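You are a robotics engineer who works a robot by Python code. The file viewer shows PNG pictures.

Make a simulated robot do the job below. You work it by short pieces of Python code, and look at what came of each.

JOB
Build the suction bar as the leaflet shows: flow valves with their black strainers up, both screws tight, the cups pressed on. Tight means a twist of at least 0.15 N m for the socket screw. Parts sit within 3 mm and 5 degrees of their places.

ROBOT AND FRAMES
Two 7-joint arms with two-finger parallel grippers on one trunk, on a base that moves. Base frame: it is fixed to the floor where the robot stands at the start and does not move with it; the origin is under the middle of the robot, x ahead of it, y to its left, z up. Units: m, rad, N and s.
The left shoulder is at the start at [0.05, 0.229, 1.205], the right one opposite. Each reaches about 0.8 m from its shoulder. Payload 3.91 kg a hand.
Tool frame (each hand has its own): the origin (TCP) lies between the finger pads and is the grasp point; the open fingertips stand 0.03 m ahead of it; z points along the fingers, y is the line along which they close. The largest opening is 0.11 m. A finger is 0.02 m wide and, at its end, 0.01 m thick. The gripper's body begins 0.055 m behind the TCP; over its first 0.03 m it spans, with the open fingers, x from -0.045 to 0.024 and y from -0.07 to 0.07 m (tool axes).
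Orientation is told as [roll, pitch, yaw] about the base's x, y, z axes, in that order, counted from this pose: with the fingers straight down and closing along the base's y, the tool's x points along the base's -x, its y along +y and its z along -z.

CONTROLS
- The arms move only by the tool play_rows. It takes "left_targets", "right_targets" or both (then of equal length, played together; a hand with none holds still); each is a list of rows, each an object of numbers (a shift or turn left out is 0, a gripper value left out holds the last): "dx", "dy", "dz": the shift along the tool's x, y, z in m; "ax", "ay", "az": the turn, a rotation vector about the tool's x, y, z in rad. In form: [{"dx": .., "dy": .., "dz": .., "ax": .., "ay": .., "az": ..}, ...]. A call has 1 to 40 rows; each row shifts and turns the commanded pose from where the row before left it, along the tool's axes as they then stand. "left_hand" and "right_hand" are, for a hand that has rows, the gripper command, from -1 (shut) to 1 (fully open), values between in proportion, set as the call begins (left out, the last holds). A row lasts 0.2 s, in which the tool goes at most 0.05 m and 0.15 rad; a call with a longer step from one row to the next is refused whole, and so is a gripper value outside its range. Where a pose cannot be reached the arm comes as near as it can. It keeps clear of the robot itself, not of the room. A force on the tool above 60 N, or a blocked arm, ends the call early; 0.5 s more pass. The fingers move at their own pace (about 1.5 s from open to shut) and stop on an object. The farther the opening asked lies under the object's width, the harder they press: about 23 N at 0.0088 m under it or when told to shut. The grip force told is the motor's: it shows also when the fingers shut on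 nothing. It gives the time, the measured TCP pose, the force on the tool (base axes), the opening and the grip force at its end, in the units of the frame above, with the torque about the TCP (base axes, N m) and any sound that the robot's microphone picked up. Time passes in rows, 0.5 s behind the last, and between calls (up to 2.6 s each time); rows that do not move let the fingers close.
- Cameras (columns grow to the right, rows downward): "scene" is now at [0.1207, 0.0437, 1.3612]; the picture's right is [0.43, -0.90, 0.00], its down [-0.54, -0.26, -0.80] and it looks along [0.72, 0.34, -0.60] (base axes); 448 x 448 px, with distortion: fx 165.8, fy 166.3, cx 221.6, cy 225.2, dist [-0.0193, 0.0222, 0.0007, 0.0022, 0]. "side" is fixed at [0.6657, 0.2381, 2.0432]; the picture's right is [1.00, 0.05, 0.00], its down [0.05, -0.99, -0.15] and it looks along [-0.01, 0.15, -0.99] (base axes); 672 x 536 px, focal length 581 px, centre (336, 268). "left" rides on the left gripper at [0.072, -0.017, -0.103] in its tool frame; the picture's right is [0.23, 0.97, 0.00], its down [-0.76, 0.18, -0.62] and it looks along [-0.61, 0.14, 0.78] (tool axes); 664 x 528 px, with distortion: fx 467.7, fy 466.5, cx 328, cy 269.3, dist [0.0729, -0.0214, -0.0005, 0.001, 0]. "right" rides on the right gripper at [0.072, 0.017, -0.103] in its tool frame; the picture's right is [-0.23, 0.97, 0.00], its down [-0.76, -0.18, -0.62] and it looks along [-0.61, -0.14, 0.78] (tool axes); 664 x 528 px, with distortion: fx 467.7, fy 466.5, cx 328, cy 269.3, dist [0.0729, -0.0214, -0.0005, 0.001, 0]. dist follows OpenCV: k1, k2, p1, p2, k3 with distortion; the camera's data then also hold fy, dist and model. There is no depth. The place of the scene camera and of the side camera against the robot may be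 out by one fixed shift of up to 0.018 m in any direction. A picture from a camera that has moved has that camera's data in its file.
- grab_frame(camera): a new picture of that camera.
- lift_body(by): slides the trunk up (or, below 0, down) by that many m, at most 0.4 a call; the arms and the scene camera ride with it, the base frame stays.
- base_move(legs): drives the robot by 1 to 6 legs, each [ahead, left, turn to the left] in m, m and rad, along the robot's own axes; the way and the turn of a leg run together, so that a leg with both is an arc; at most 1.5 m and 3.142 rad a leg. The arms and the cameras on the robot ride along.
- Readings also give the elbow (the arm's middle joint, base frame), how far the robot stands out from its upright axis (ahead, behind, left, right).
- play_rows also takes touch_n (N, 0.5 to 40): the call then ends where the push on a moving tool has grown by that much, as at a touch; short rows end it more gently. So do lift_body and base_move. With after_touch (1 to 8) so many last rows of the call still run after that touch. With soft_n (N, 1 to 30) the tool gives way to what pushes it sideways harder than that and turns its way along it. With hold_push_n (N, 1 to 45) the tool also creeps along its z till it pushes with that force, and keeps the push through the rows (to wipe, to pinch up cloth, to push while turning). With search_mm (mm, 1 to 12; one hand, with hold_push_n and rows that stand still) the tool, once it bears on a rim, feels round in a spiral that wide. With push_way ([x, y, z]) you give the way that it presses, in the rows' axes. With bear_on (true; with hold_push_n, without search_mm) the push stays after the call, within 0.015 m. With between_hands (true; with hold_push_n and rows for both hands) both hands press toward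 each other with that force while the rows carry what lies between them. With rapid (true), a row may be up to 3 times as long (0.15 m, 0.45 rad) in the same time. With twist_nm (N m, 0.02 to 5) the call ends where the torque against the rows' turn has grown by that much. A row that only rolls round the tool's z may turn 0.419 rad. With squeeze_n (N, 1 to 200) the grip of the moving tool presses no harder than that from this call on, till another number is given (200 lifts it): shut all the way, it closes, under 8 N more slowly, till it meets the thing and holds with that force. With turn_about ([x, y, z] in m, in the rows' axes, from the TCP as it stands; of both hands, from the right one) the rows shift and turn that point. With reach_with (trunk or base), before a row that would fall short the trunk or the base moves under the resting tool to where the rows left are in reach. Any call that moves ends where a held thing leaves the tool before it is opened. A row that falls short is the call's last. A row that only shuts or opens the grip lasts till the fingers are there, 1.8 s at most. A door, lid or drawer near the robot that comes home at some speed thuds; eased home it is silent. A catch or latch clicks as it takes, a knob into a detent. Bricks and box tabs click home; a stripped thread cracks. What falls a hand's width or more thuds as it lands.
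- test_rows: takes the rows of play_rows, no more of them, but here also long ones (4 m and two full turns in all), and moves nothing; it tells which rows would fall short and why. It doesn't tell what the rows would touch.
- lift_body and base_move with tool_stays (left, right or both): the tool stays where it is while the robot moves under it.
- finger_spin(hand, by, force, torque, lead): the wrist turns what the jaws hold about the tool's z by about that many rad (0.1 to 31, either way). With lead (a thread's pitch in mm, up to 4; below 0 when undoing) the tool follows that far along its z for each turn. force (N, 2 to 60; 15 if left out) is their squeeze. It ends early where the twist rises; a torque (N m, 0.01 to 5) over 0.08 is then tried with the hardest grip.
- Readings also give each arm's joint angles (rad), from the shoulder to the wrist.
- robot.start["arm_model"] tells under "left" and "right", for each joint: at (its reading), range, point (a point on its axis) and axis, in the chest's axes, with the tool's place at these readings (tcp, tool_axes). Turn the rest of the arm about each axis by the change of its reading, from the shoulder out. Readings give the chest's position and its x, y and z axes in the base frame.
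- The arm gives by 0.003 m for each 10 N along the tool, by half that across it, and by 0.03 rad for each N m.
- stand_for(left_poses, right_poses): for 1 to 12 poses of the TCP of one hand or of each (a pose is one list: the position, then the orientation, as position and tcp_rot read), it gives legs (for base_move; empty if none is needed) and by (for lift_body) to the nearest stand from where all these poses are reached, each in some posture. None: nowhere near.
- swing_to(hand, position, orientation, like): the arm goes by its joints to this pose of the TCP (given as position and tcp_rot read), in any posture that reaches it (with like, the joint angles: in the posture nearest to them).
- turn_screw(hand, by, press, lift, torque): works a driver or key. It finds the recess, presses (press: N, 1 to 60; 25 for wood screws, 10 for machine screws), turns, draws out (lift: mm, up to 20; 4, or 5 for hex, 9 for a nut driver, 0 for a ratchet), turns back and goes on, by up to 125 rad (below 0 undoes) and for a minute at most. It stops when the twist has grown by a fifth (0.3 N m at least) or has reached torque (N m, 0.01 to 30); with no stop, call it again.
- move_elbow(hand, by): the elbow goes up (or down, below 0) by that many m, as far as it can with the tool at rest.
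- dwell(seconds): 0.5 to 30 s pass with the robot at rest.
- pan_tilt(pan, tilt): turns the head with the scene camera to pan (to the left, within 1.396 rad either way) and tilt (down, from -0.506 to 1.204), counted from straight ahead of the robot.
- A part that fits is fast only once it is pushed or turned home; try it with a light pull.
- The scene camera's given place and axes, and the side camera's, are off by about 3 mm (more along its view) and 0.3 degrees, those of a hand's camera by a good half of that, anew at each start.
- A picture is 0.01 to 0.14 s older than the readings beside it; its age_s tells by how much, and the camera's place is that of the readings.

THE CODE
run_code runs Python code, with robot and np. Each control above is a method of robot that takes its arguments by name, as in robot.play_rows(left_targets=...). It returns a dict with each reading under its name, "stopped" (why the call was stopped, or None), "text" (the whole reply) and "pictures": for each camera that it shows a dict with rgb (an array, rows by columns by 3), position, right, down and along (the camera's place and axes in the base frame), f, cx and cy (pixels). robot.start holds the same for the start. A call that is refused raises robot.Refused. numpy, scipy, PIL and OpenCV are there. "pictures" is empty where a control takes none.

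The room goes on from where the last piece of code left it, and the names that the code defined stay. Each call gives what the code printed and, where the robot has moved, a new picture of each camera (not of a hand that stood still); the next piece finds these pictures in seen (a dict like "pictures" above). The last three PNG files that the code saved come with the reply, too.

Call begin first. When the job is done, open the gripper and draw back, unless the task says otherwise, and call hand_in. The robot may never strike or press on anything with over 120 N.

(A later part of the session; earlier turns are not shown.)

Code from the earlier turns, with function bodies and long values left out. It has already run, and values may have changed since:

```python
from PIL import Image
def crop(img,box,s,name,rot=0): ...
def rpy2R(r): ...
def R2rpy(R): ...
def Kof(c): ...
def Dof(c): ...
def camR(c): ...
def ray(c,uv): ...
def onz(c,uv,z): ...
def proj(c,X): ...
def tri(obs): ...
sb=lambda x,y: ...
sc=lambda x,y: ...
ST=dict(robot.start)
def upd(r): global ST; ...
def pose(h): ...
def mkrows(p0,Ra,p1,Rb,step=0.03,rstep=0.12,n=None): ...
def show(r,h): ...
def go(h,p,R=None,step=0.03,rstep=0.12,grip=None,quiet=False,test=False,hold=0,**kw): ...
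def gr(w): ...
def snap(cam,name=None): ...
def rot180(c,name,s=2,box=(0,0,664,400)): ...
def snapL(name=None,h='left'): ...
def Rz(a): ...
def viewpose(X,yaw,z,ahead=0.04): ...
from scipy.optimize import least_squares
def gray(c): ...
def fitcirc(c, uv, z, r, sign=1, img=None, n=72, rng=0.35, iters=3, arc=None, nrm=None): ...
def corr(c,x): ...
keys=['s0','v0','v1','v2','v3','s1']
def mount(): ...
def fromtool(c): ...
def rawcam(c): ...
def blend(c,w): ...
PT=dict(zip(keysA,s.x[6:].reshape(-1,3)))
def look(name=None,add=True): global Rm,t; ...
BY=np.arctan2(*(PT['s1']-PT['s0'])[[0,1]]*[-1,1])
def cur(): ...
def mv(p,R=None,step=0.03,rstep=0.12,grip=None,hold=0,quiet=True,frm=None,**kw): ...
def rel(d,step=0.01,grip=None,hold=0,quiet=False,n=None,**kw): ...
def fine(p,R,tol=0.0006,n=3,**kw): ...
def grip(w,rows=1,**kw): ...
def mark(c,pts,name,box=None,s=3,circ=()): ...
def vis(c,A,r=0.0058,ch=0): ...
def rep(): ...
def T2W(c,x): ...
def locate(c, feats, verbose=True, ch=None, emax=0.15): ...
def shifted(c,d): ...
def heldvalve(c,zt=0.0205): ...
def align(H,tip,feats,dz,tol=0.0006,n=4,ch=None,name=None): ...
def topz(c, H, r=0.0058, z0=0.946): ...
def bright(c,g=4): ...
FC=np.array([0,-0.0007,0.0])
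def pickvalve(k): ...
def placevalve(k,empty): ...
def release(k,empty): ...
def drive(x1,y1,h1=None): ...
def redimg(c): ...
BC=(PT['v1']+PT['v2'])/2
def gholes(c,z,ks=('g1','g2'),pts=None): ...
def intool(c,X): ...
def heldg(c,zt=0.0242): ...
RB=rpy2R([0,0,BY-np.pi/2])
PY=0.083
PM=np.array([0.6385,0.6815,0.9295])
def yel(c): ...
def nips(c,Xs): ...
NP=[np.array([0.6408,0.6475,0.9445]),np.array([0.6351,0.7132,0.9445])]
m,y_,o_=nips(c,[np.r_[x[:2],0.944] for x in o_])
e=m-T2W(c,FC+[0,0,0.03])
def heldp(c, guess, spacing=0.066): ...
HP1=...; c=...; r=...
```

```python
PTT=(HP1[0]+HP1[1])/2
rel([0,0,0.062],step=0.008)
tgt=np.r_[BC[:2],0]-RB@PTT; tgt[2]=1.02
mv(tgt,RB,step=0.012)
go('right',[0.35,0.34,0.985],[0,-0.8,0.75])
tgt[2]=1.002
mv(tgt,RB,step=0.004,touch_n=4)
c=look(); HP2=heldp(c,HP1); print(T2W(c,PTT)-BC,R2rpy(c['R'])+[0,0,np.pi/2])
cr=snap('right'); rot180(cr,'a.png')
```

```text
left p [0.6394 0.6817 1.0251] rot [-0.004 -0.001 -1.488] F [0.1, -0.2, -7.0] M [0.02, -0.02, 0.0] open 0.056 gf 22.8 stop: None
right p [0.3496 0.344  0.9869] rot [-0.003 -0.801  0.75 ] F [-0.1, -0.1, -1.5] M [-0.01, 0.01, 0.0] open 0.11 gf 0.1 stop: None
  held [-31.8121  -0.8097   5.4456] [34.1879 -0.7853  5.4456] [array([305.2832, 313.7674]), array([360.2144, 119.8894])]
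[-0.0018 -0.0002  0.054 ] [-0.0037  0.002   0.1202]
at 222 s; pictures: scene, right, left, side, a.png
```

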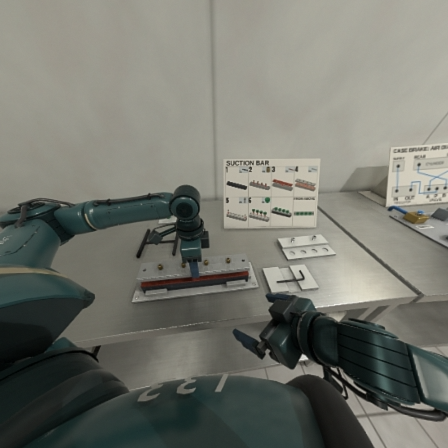

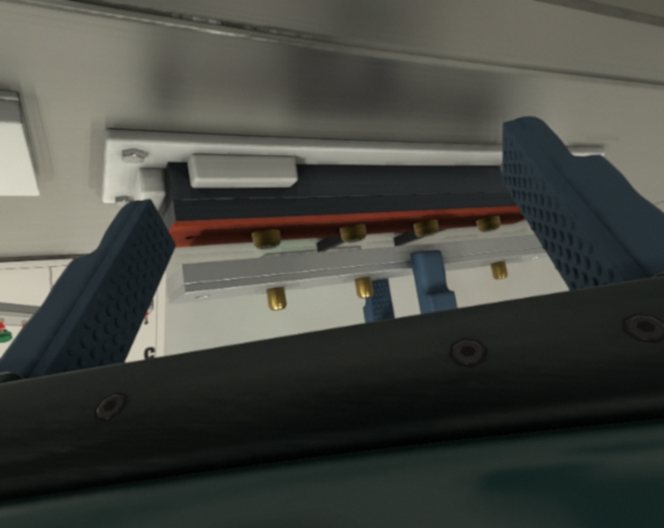

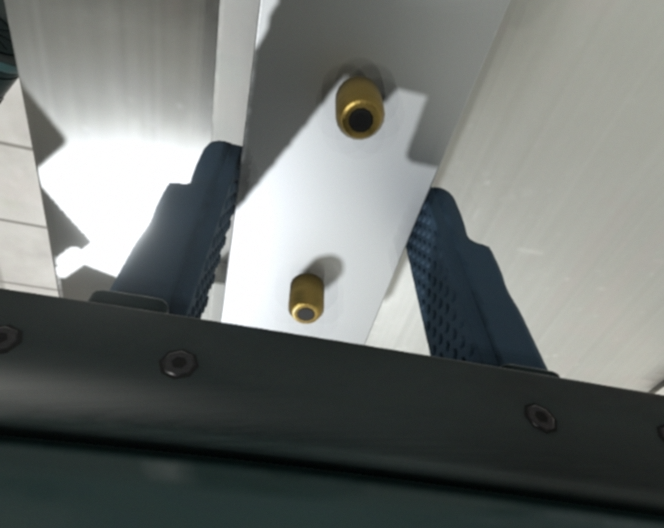

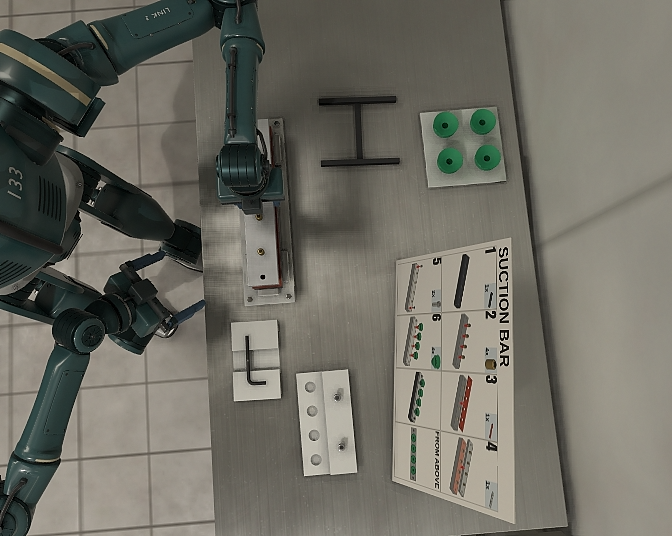

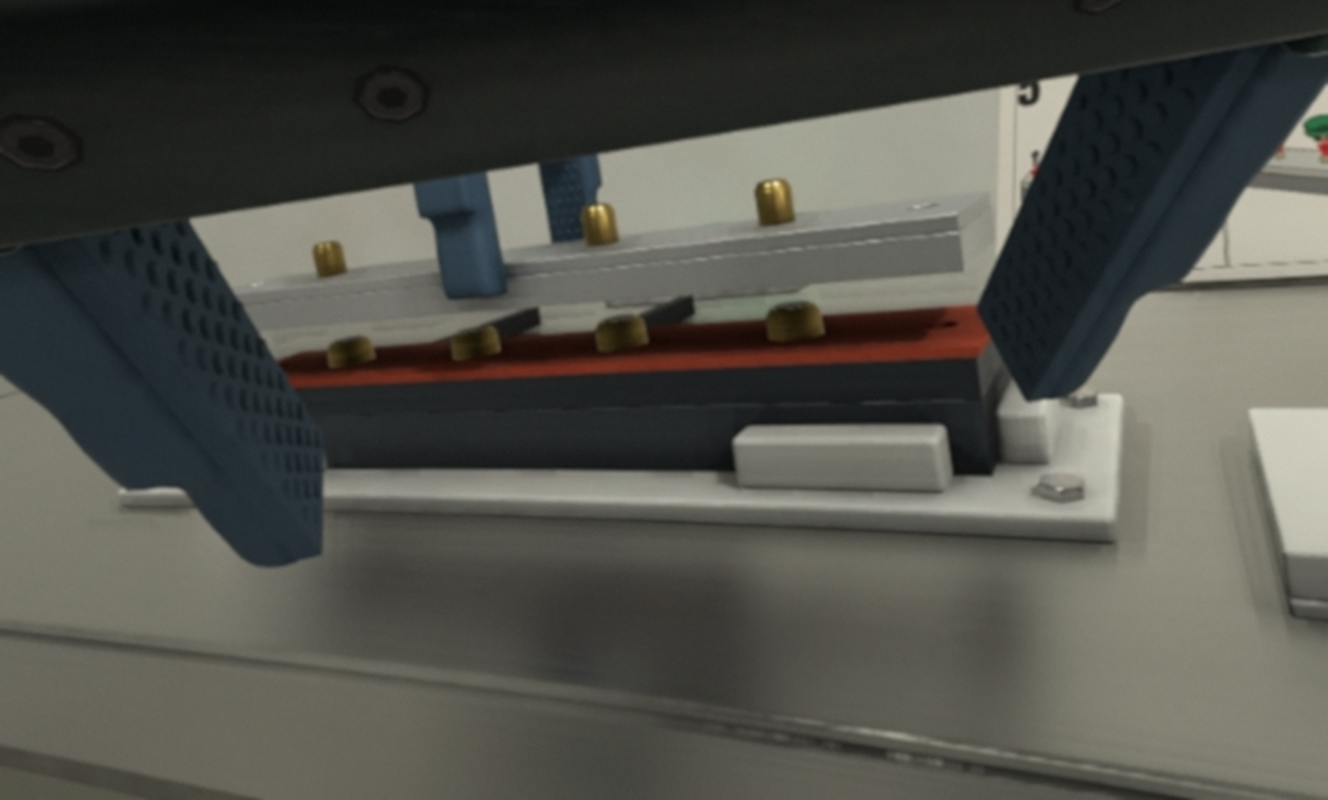

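```python
PB=PTT+[0,0,0.030]
def perr():
    c=look(); e=BC-T2W(c,PB); print('err mm',e*1000,R2rpy(c['R'])+[0,0,np.pi/2-BY]); return c,e
c,e=perr()
mv(c['p']+[0.7*e[0],0.7*e[1],-0.005],RB,step=0.003,frm=(c['p'],c['R']),touch_n=4)
c,e=perr()
rel([0.5*e[0],0.5*e[1],e[2]+0.015],step=0.003,touch_n=4,quiet=True)
c,e=perr()
cr=snap('right'); crop(cr['rgb'],(140,140,600,340),3,'a.png',180)
```

```text
err mm [  1.9421   0.1215 -24.0148] [-0.0037  0.002  -0.0032]
err mm [  0.0458   0.6889 -19.1149] [ 0.0051  0.0006 -0.0038]
err mm [ -0.5983  -0.1047 -16.2332] [ 0.0048 -0.0002 -0.0034]
at 223 s; pictures: scene, left, side, a.png
```

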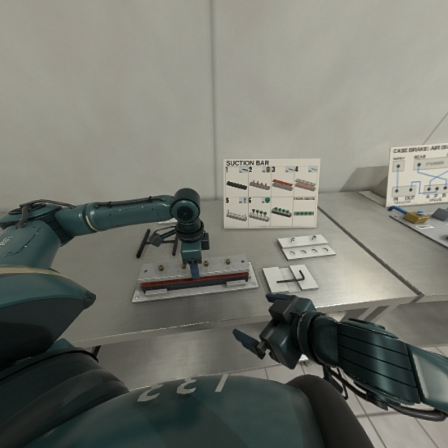

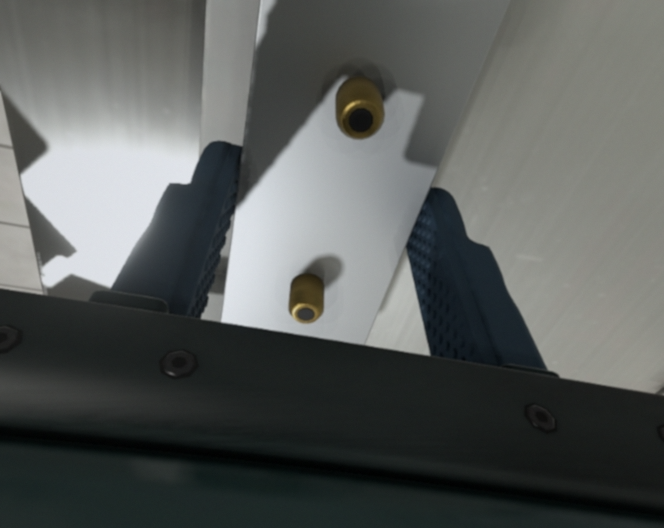

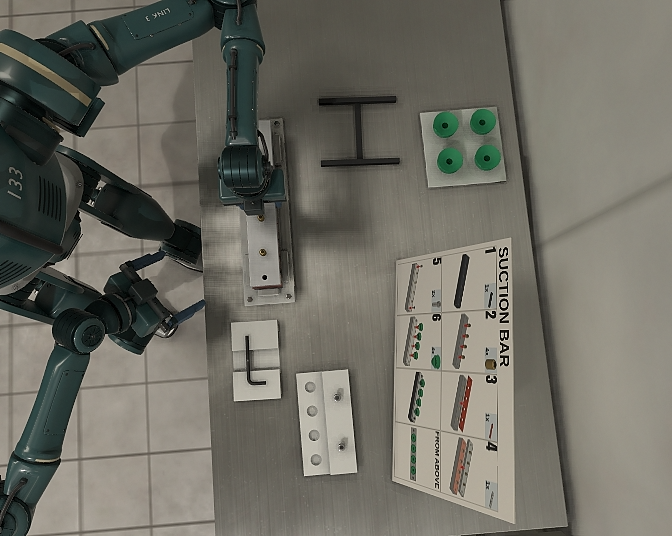

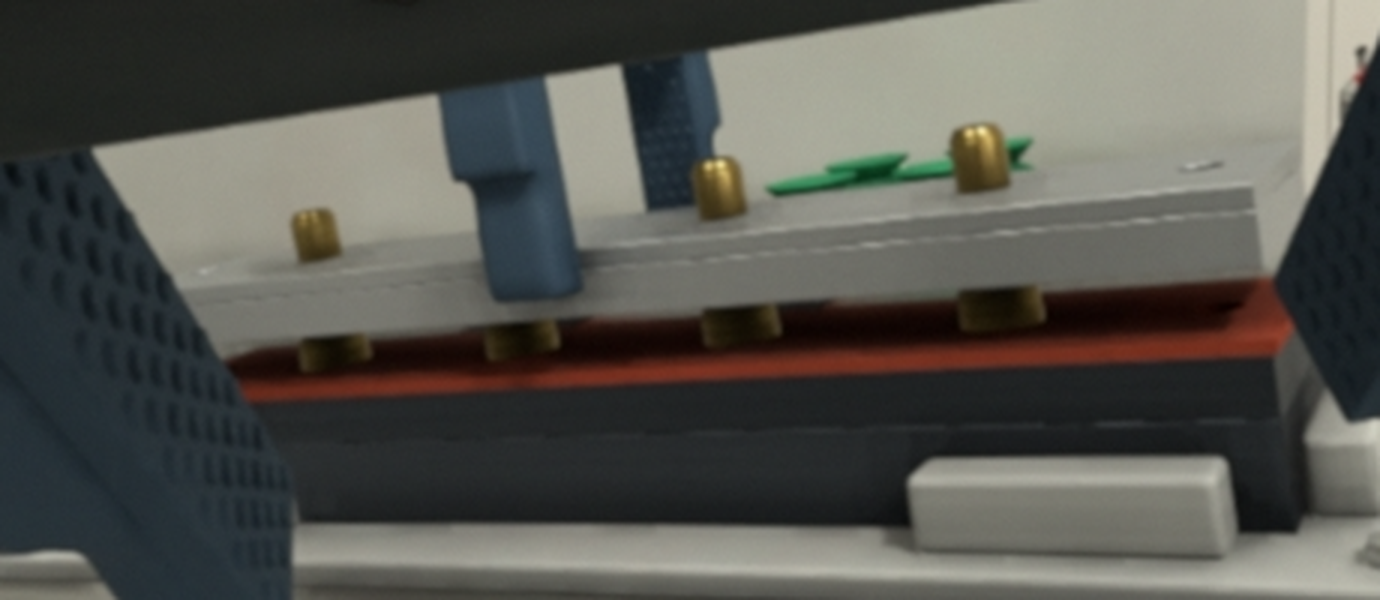

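```python
r=rel([-0.0002,0,-0.017],step=0.001,touch_n=5,hold=2)
c,e=perr(); heldp(c,HP1)
cr=snap('right'); crop(cr['rgb'],(140,140,600,340),3,'a.png',180)
```

```text
left p [0.5008 0.5094 0.9811] rot [ 0.004  0.    -1.45 ] F [-0.7, -0.1, -5.8] M [-0.01, 0.03, 0.08] open 0.056 gf 23.2 stop: stopped in row 17 (left hand): the force on the tool changed by as much as was asked; the commanded pose now lies on the row's line, as far along as the tool got
err mm [-0.2704  0.1412 -3.2865] [ 0.0049  0.0002 -0.0008]
  held [-31.8416  -0.8259   5.4549] [34.1584 -0.8155  5.4549] [array([305.2573, 313.7537]), array([360.125 , 119.8789])]
at 227 s; pictures: scene, left, side, a.png
```

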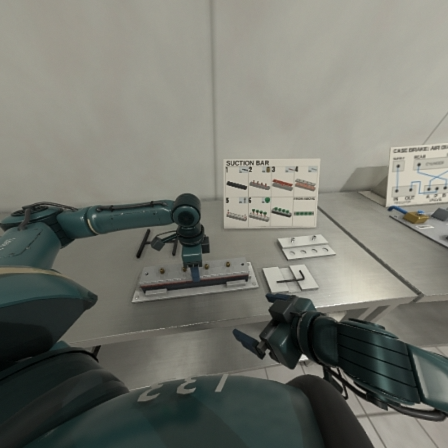

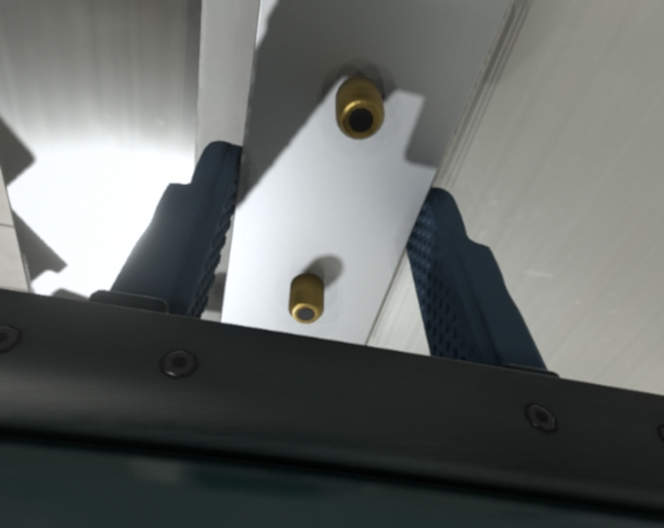

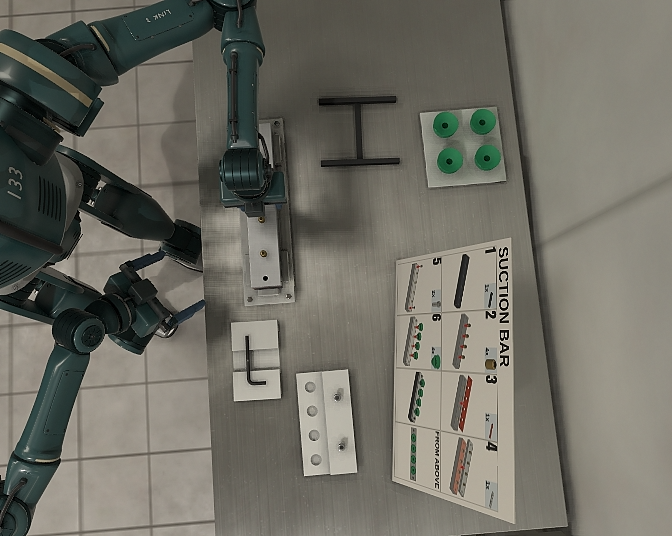

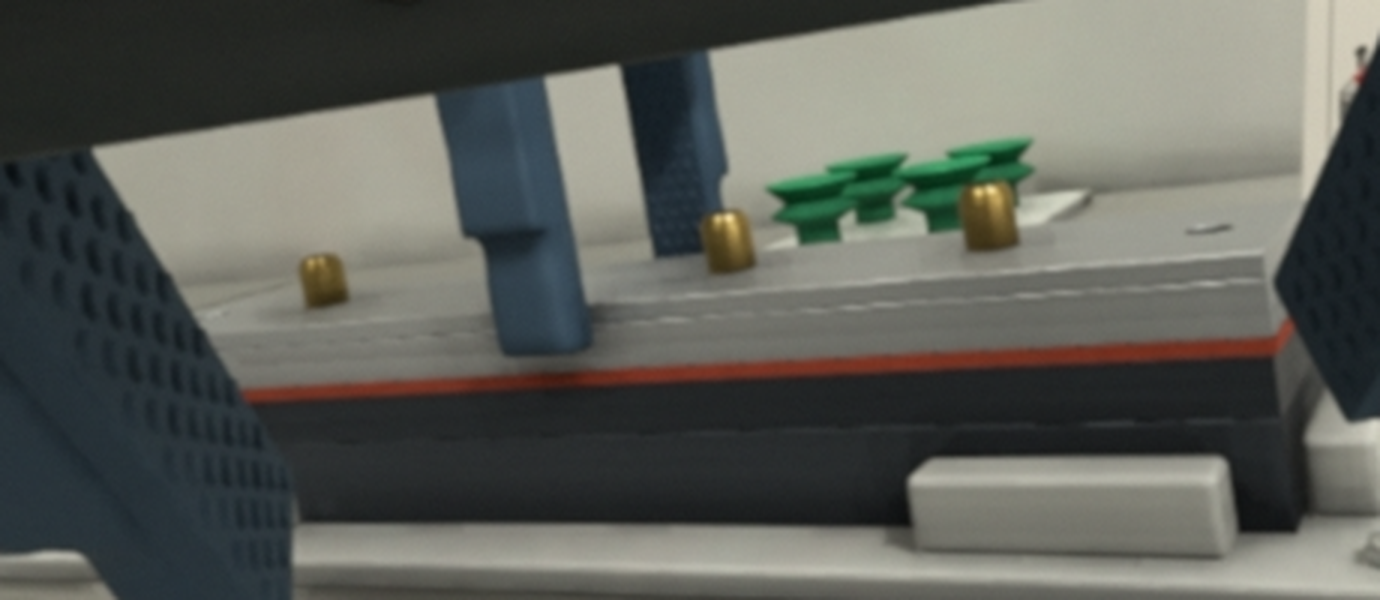

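```python
r=rel([0,0,-0.002],step=0.0005,touch_n=7,hold=2)
c,e=perr()
grip(0.078); rel([0,0,0.045],step=0.008)
cr=snap('right'); crop(cr['rgb'],(140,140,600,340),3,'a.png',180)
go('right',[0.27,0.22,1.05],[0,-0.6,0.5],quiet=True)
PV=[]
for X,yaw,z,ah in [(BC,BY-0.1,1.12,0.02),(PT['s0'],BY,1.03,-0.035),(PT['s1'],BY,1.03,-0.035)]:
    p,o=viewpose(X,yaw,z,ah)
    mv(p,o,hold=2,grip=1); PV.append(look())
ims=[]
for cc,k in [(PV[1],'s0'),(PV[2],'s1')]:
    X=PT[k]+[0,0,0.0178]; q=proj(cc,X).astype(int)
    mark(cc,[X],'b.png',(q[0]-30,max(0,q[1]-30),q[0]+30,max(0,q[1]-30)+60),s=10,circ=[(X,0.004)]); ims.append(np.array(Image.open('b.png')))
Image.fromarray(np.hstack(ims)).save('b.png'); crop(PV[0]['rgb'],(0,0,664,220),2,'c.png',180)
```

```text
left p [0.5009 0.5094 0.981 ] rot [ 0.     0.    -1.448] F [0.3, 0.0, 0.3] M [-0.01, 0.18, 0.08] open 0.056 gf 23.2 stop: None
err mm [ 0.4196  0.2105 -3.4345] [-0.0002  0.0007 -0.0002]
left p [0.5009 0.5094 0.981 ] rot [ 0.     0.    -1.448] F [0.0, -0.4, 0.1] M [-0.01, 0.0, -0.02] open 0.0779 gf 0.0 stop: None
left p [0.4999 0.5085 1.0257] rot [ 0.009 -0.003 -1.45 ] F [-0.1, -0.2, 0.2] M [-0.03, -0.05, 0.02] open 0.0779 gf 0.0 stop: None
at 241 s; pictures: scene, right, left, side, a.png, b.png, c.png
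```

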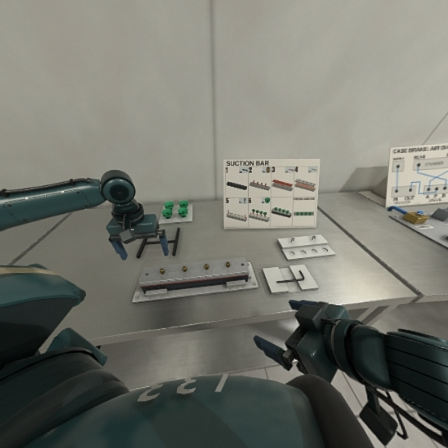

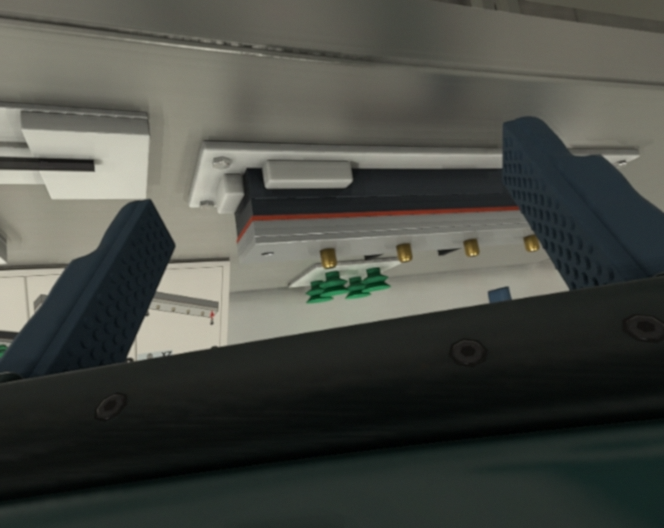

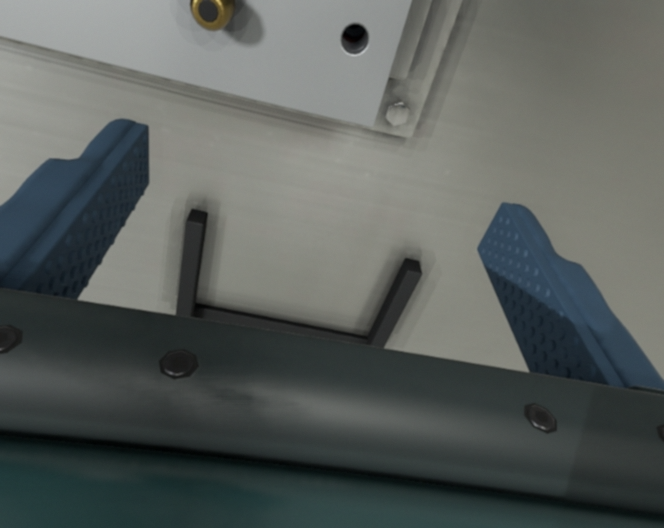

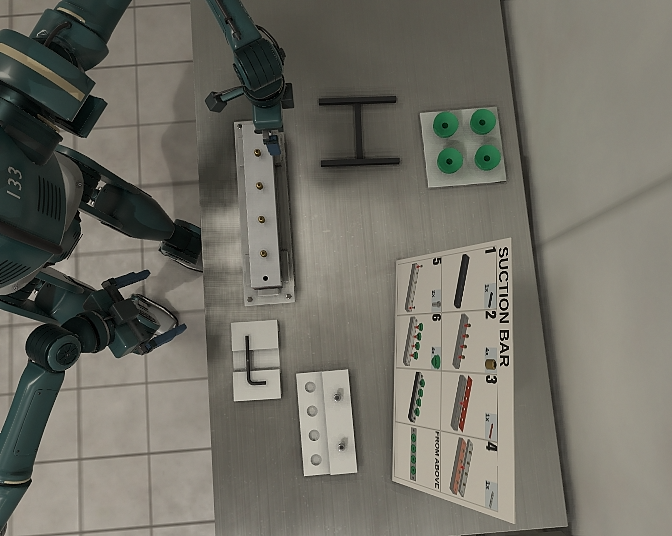

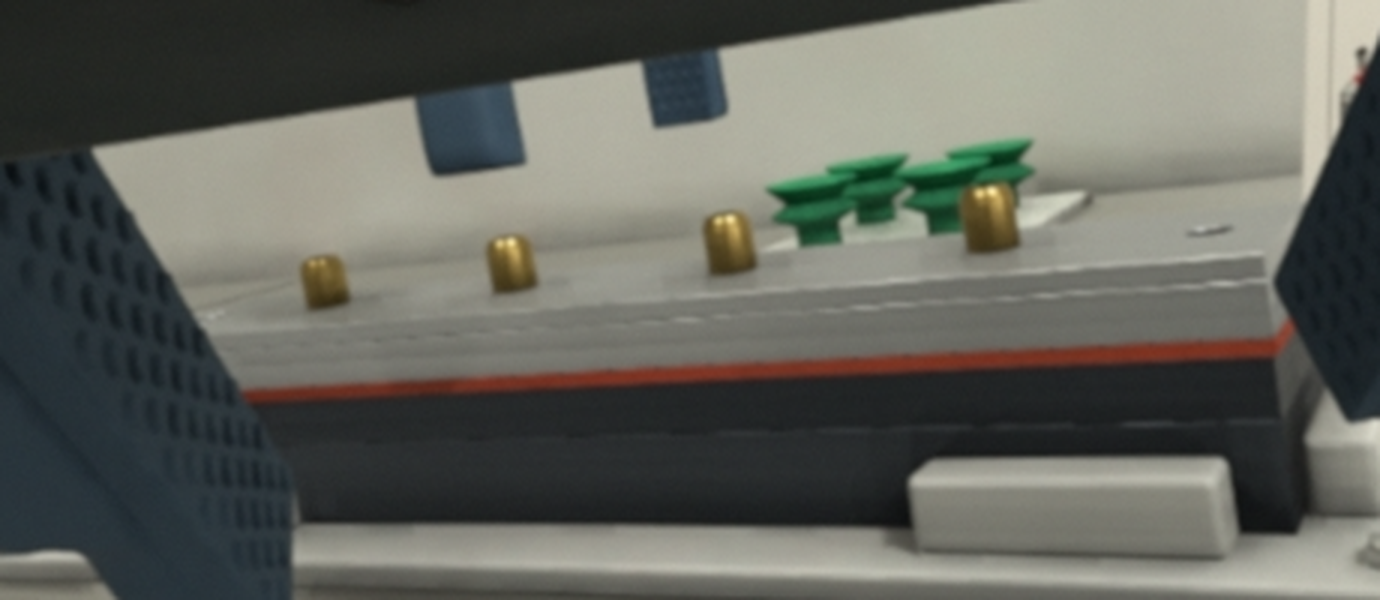

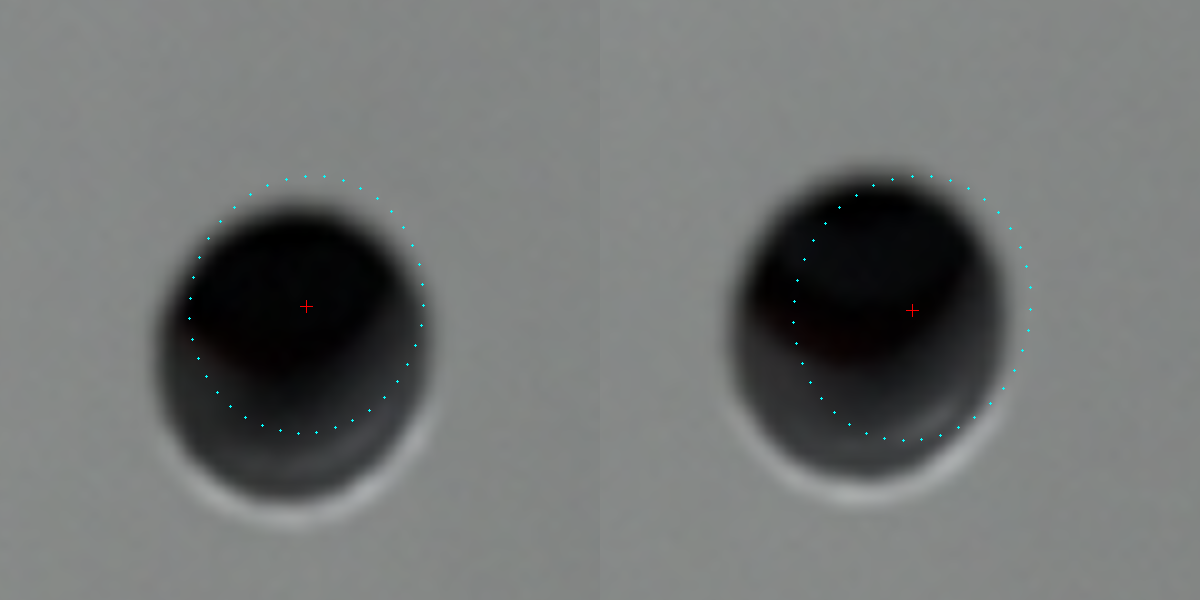

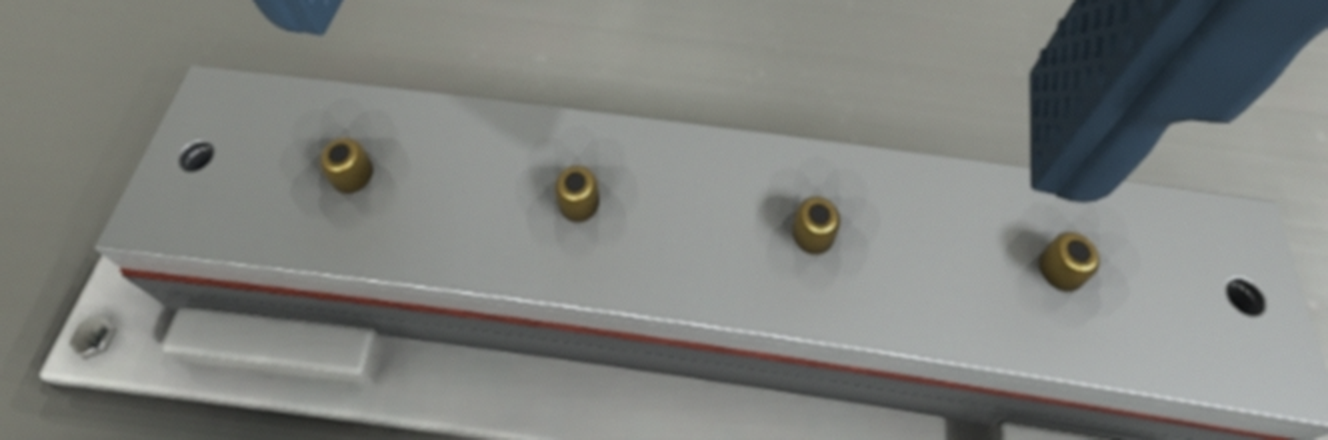

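```python
for X,yaw,z,ah in [(PT['v3'],BY-0.7,1.06,0.0),(PT['v3'],BY+0.9,1.05,0.0),(BC,BY-0.1,1.10,0.0),(PT['v0'],BY+0.4,1.05,-0.015),(PT['v0'],BY-1.2,1.05,0.0)]:
    p,o=viewpose(X,yaw,z,ah)
    t_=go('left',p,o,test=True)
    if 'every row' in t_['text']:
        mv(p,o,hold=2); PV.append(look())
kk=['h0','n0','n1','n2','n3','h1']
for a,b in zip(kk,keys): PT[a]=PT[b]+[0.0003,-0.0005,0.0185 if a[0]=='h' else 0.033]
def fingerfree(q): 
    x,y=q
    if not(15<x<650 and 15<y<285+0.14*(x-100)): return False
    if x<165 and y>105: return False
    if x>465 and y>190: return False
    return True
for it in range(2):
    O=[]
    for i,c in enumerate(PV):
        for k in kk:
            X=PT[k]; q=proj(c,X)
            if not fingerfree(q): continue
            if k[0]=='h': C,r_,q,e=fitcirc(c,q,X[2],0.0046,n=36)
            else: C,r_,q,e=fitcirc(c,q,X[2],0.0026,img=yel(c),n=36,rng=0.5,iters=4)
            if it: print(i,k,(C-X)[:2]*1000,round(r_,5),round(e,3))
            if e<0.16: O.append((i,k,q))
    for k,b in zip(kk,keys):
        ob=[(PV[i],q) for i,k2,q in O if k2==k]
        if len(ob)>1:
            X,e=tri(ob); PT[k]=X
            if it: print(k,X,(X-PT[b])*1000,e*1000)
```

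```text
every row is in reach
every row is in reach
every row is in reach
every row is in reach
every row is in reach
0 h0 [-0.3989 -0.1792] 0.0045 0.052
0 n0 [-0.3894 -0.2982] 0.00213 0.059
0 n1 [-0.0095 -0.2424] 0.00214 0.027
0 n2 [ 0.11   -0.2429] 0.00208 0.026
0 n3 [0.0926 0.3139] 0.002 0.035
0 h1 [-0.0741  0.0699] 0.00441 0.1
1 h0 [0.7398 0.2166] 0.00462 0.017
1 n0 [0.668  0.2417] 0.00261 0.034
2 h1 [-0.0433 -0.3889] 0.00451 0.017
3 n2 [-0.5278  0.0268] 0.00216 0.029
3 n3 [-0.5789 -0.1641] 0.00232 0.017
3 h1 [-0.7565  0.1139] 0.00447 0.04
4 n0 [ -4.0716 168.8864] 0.00241 0.164
4 n3 [ 0.4709 -0.0416] 0.00242 0.02
4 h1 [ 0.6081 -0.5063] 0.00444 0.066
5 h0 [-0.1947  0.1847] 0.00454 0.054
5 n0 [-0.0801  0.1064] 0.00228 0.031
5 n1 [0.0096 0.2414] 0.00232 0.032
5 n2 [0.3984 0.339 ] 0.00222 0.035
5 n3 [0.3307 1.0642] 0.00222 0.026
5 h1 [0.2757 0.8823] 0.00447 0.082
6 n0 [ 1.3508 -0.181 ] 0.00251 0.037
6 n1 [-0.0911  1.4933] 0.00379 0.229
7 h0 [-0.1779 -0.1098] 0.00454 0.033
7 n0 [-0.2288  0.1028] 0.00235 0.016
h0 [0.5188 0.3662 0.9601] [ 0.8333 -0.0947 18.2203] [0.4312 0.7482 0.2284 0.209 ]
n0 [0.5135 0.412  0.9746] [ 1.3002 -0.049  32.4618] [0.6858 0.5155 0.3196 1.0291 0.4883]
n1 [0.5065 0.4773 0.9711] [ 2.4927 -0.1448 28.5968] [0.2419 0.2419]
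n2 [0.4965 0.543  0.9763] [ 0.5725  0.0207 33.733 ] [0.267  0.4892 0.4867]
n3 [0.4886 0.6082 0.9766] [ 0.8302 -0.328  34.0842] [0.0446 0.6966 0.5961 0.6206]
h1 [0.4828 0.6532 0.9635] [ 0.5572 -1.1677 20.9115] [0.1001 0.3869 0.7307 0.762  0.7484]
at 253 s; pictures: scene, left, side
```

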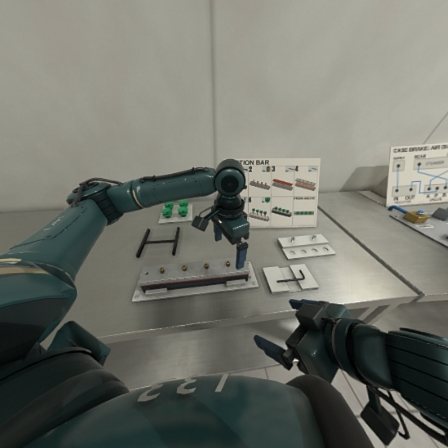

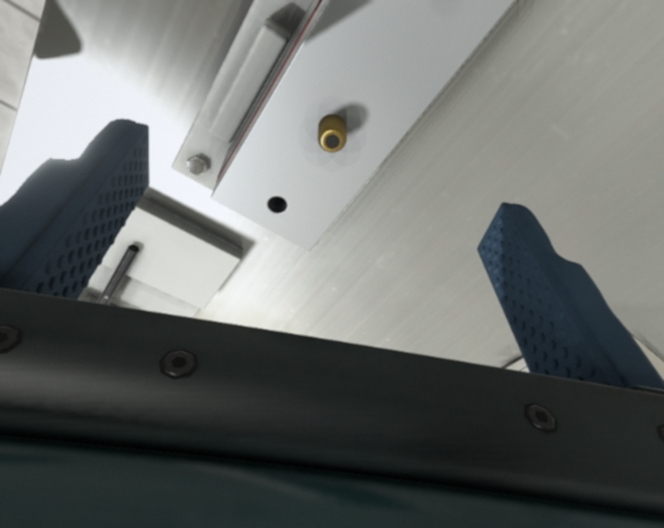

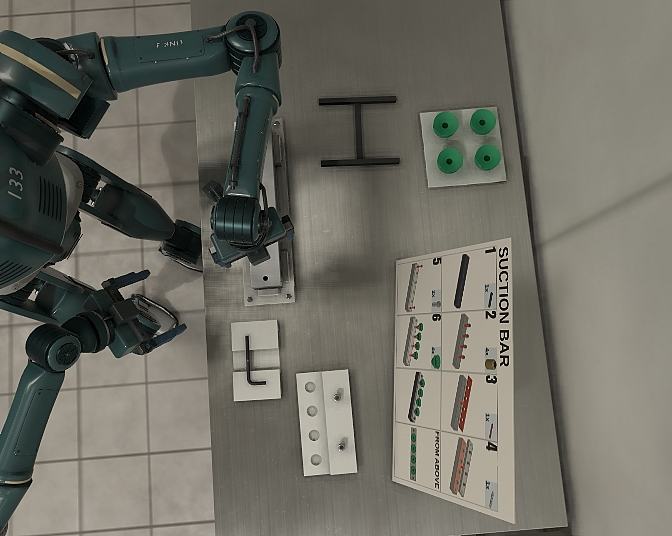

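```python
offs={'h0':-0.1452,'n0':-0.099,'n1':-0.033,'n2':0.033,'n3':0.099,'h1':0.1452}
def model(x,k):
    return np.array([x[0]-np.sin(x[2])*offs[k],x[1]+np.cos(x[2])*offs[k],x[3]+(x[4] if k[0]=='n' else 0)])
def res(x):
    out=[]
    for i,k,q in O: out+=list((proj(shifted(PV[i],x[5+3*i:8+3*i]),model(x,k))-q)/0.4)
    return np.r_[out,x[5:]/0.0005]
s=least_squares(res,np.r_[BC[:2],BY,0.961,0.0145,np.zeros(3*len(PV))],x_scale=0.001,loss='soft_l1')
print(s.x[:5],BC,BY,np.std(s.fun)); PLX=s.x[:5].copy()
for k,b in zip(kk,keys): PT[k]=model(PLX,k); print(k,PT[k],(PT[k]-PT[b])*1000)
```

```text
[0.501  0.5102 0.12   0.961  0.0143] [0.5    0.5102 0.9425] 0.12348488199898087 0.8560743528469773
h0 [0.5184 0.366  0.961 ] [ 0.3872 -0.2944 19.1327]
n0 [0.5129 0.4119 0.9753] [ 0.6607 -0.1552 33.1866]
n1 [0.505  0.4774 0.9753] [ 0.9596 -0.0188 32.8658]
n2 [0.4971 0.543  0.9753] [ 1.1655  0.0135 32.7903]
n3 [0.4892 0.6085 0.9753] [ 1.3673 -0.0612 32.7645]
h1 [0.4836 0.6544 0.961 ] [ 1.371  -0.0391 18.3464]
at 253 s; pictures: none, as the robot has not moved
```

```python
def square(off):
    X=BC+Rz(BY)@np.array([0,off,0]); tg=X-RB@FC
    mv([tg[0],tg[1],1.03],RB,grip=gr(0.076))
    mv([tg[0],tg[1],1.0],RB,step=0.01)
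    mv([tg[0],tg[1],0.995],RB,step=0.01)
    r=mv([tg[0],tg[1],0.963],RB,step=0.004,touch_n=4)
    c=look(); print('err',(c['p']-tg)*1000)
    if r['stopped']: return
    grip(None,squeeze_n=200); r=upd(robot.dwell(seconds=0.8)); show(r,'left')
    c=look('a.png' if off>0 else 'b.png')
    grip(0.076); rel([0,0,0.06],step=0.01)
square(0.125)
```

```text
err [ 0.2055  0.8625 21.9126]
left p [0.4851 0.6356 0.9643] rot [-0.009 -0.001 -1.445] F [-2.6, 0.8, 0.4] M [-0.03, 0.03, 0.04] open 0.056 gf 23.0 stop: None
left p [0.4851 0.6356 0.9643] rot [-0.009 -0.001 -1.445] F [-3.2, -0.3, -0.1] M [0.0, 0.01, 0.01] open 0.056 gf 22.9 stop: None
left p [0.4864 0.6358 0.9635] rot [-0.009 -0.001 -1.445] F [-0.3, 0.1, 0.4] M [-0.03, -0.01, -0.01] open 0.0763 gf 0.1 stop: None
left p [0.4861 0.634  1.0237] rot [-0.009 -0.003 -1.445] F [0.4, 0.0, 0.2] M [-0.01, 0.03, 0.0] open 0.0763 gf 0.0 stop: None
at 263 s; pictures: scene, left, side, a.png
```

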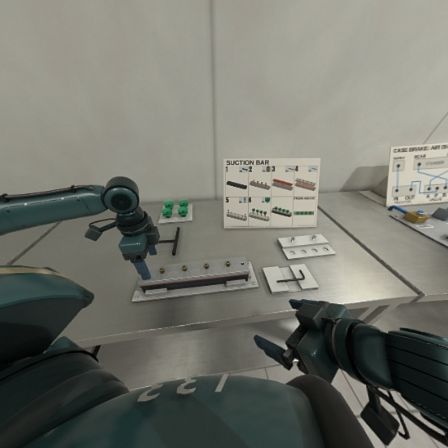

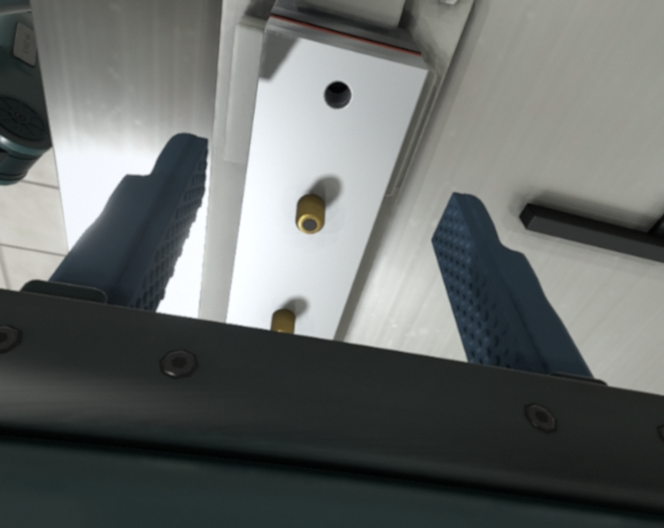

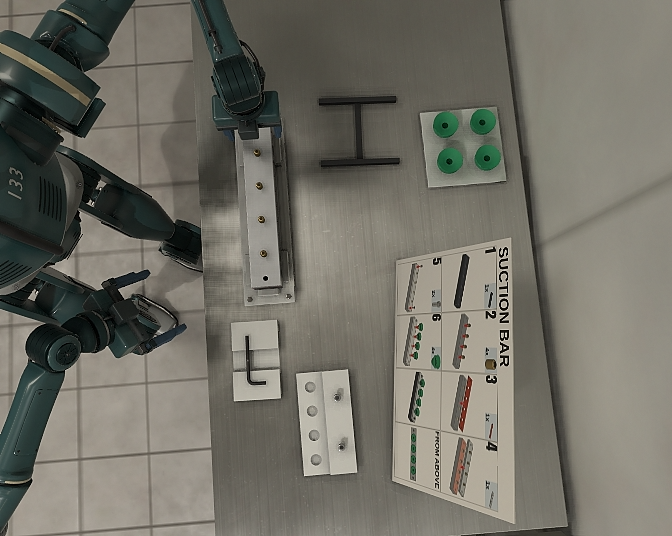

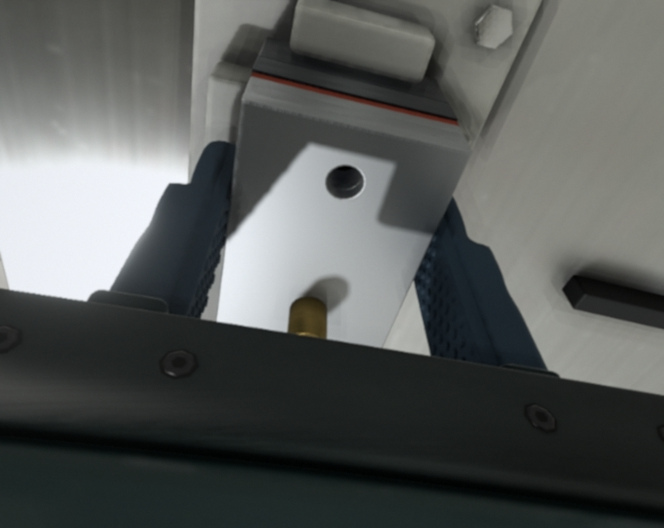

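```python
square(-0.115)
def surveyplate(views,ks=None):
    PVn=[]
    for X,yaw,z,ah in views:
        p,o=viewpose(X,yaw,z,ah)
        mv(p,o,hold=2,grip=1); PVn.append(look())
    O=[]
    for i,c in enumerate(PVn):
        for k in ks or kk:
            X=PT[k]; q=proj(c,X)
            if not fingerfree(q) or (X-c['position'])@c['along']<0.08: continue
            if k[0]=='h': C,r_,q,e=fitcirc(c,q,X[2],0.0046,n=36)
            else: C,r_,q,e=fitcirc(c,q,X[2],0.0024,img=yel(c),n=36,rng=0.5,iters=4)
            if e<0.12 and np.linalg.norm(C-X)<0.004: O.append((i,k,q))
    def res(x):
        out=[]
        for i,k,q in O: out+=list((proj(shifted(PVn[i],x[5+3*i:8+3*i]),model(x,k))-q)/0.4)
        return np.r_[out,x[5:]/0.0005,(x[3]-0.961)/0.0005,(x[4]-0.0143)/0.0003]
    s=least_squares(res,np.r_[PLX,np.zeros(3*len(PVn))],x_scale=0.001,loss='soft_l1')
    print(s.x[:5],len(O),np.std(s.fun))
    for k,b in zip(kk,keys): PT[k]=model(s.x,k); print(k,PT[k],(PT[k]-PT[b])*1000)
    return s.x[:5].copy(),PVn
PLX,PV2=surveyplate([(BC,BY-np.pi/2,1.10,0.0),(BC,BY-0.1,1.12,0.02),(PT['v3'],BY+0.6,1.07,0.02),(PT['v3'],BY-0.5,1.06,0.01),(BC,BY-0.2,1.10,0.0),(PT['v0'],BY-0.7,1.05,0.0)])
```

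```text
err [ 1.0211  0.9917 19.7547]
left p [0.5149 0.3977 0.9631] rot [-0.002  0.002 -1.444] F [-2.6, 1.1, 0.1] M [0.01, -0.07, 0.04] open 0.056 gf 22.7 stop: None
left p [0.515  0.3977 0.9631] rot [-0.002  0.002 -1.444] F [-3.0, 0.3, -0.5] M [-0.01, 0.0, 0.05] open 0.056 gf 23.1 stop: None
left p [0.5176 0.3976 0.9617] rot [ 0.     0.002 -1.444] F [0.1, -1.3, -0.7] M [0.02, -0.01, 0.03] open 0.076 gf 0.2 stop: None
left p [0.5153 0.3968 1.0239] rot [-0.002  0.    -1.444] F [0.1, 0.6, -0.5] M [-0.01, 0.0, -0.02] open 0.076 gf 0.1 stop: None
[0.5007 0.5099 0.1226 0.9609 0.0143] 25 0.5834837296661503
h0 [0.5184 0.3658 0.9609] [ 0.4138 -0.4996 19.1002]
n0 [0.5128 0.4117 0.9752] [ 0.5701 -0.3746 33.0608]
n1 [0.5047 0.4772 0.9752] [ 0.7014 -0.2586 32.7401]
n2 [0.4966 0.5427 0.9752] [ 0.7397 -0.2467 32.6645]
n3 [0.4886 0.6082 0.9752] [ 0.774  -0.3419 32.6388]
h1 [0.4829 0.6541 0.9609] [ 0.6604 -0.3341 18.3139]
at 285 s; pictures: scene, left, side, b.png
```

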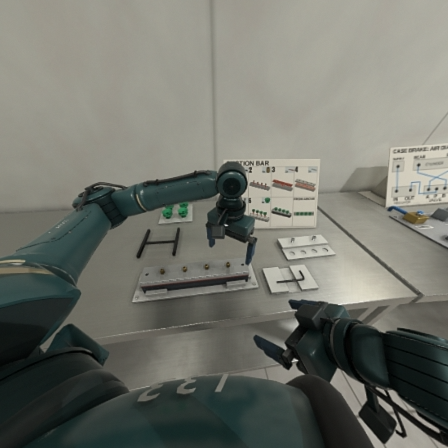

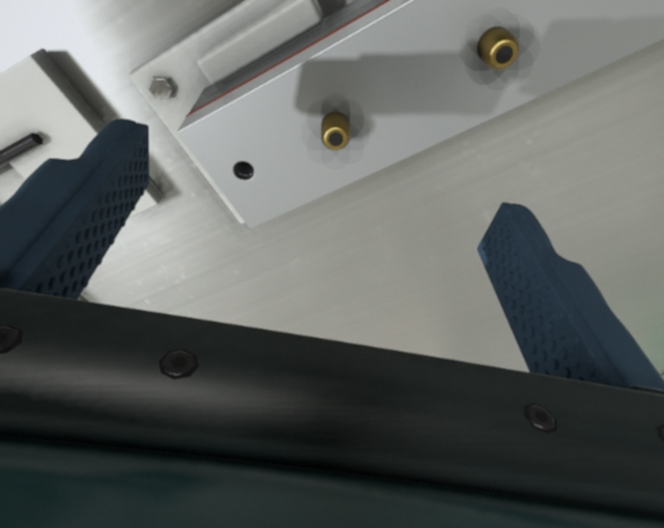

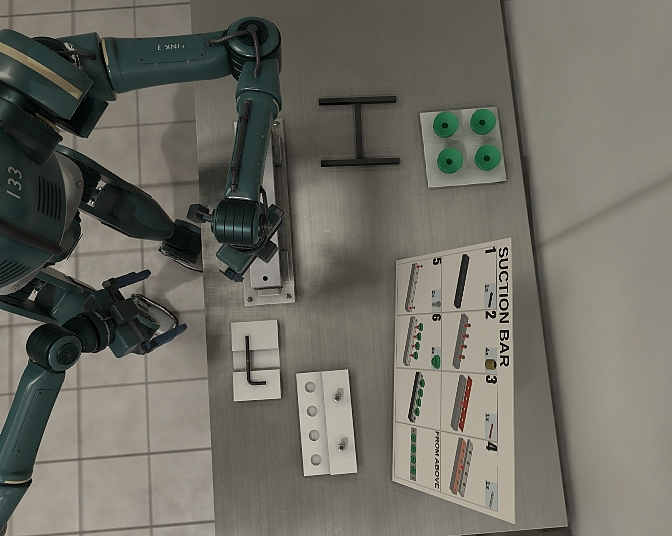

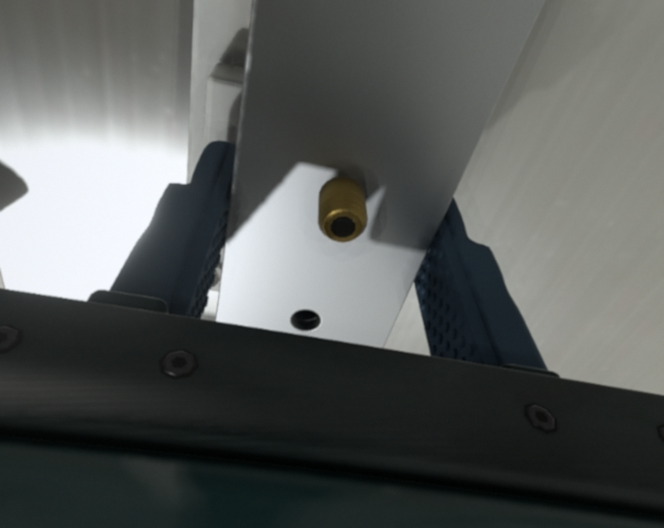

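```python
go('right',[0.22,0.12,1.10],[0,-0.1,-0.3],quiet=True)
drive(0.092,0.174)
A=PT['b0']
mv([A[0],A[1],1.0],[0,0,BY],grip=gr(0.03))
mv([A[0],A[1],0.985],[0,0,BY],step=0.01)
rel([0,0,-0.002],quiet=True)
c=look(); print(c['p'],ST['left_joint angles'])
mark(c,[A],'a.png',(270,100,390,220),s=8,circ=[(A,0.0033),(A-[0,0,0.001],0.0065),(A-[0,0,0.008],0.0065),(A-[0,0,0.0163],0.004)])
```

```text
base [0.0871, 0.1728, -0.444] None
[0.6636 0.1513 0.9835] [1.306, 0.698, -1.281, 1.463, 1.353, -1.663, 1.293]
at 291 s; pictures: scene, right, left, side, a.png
```

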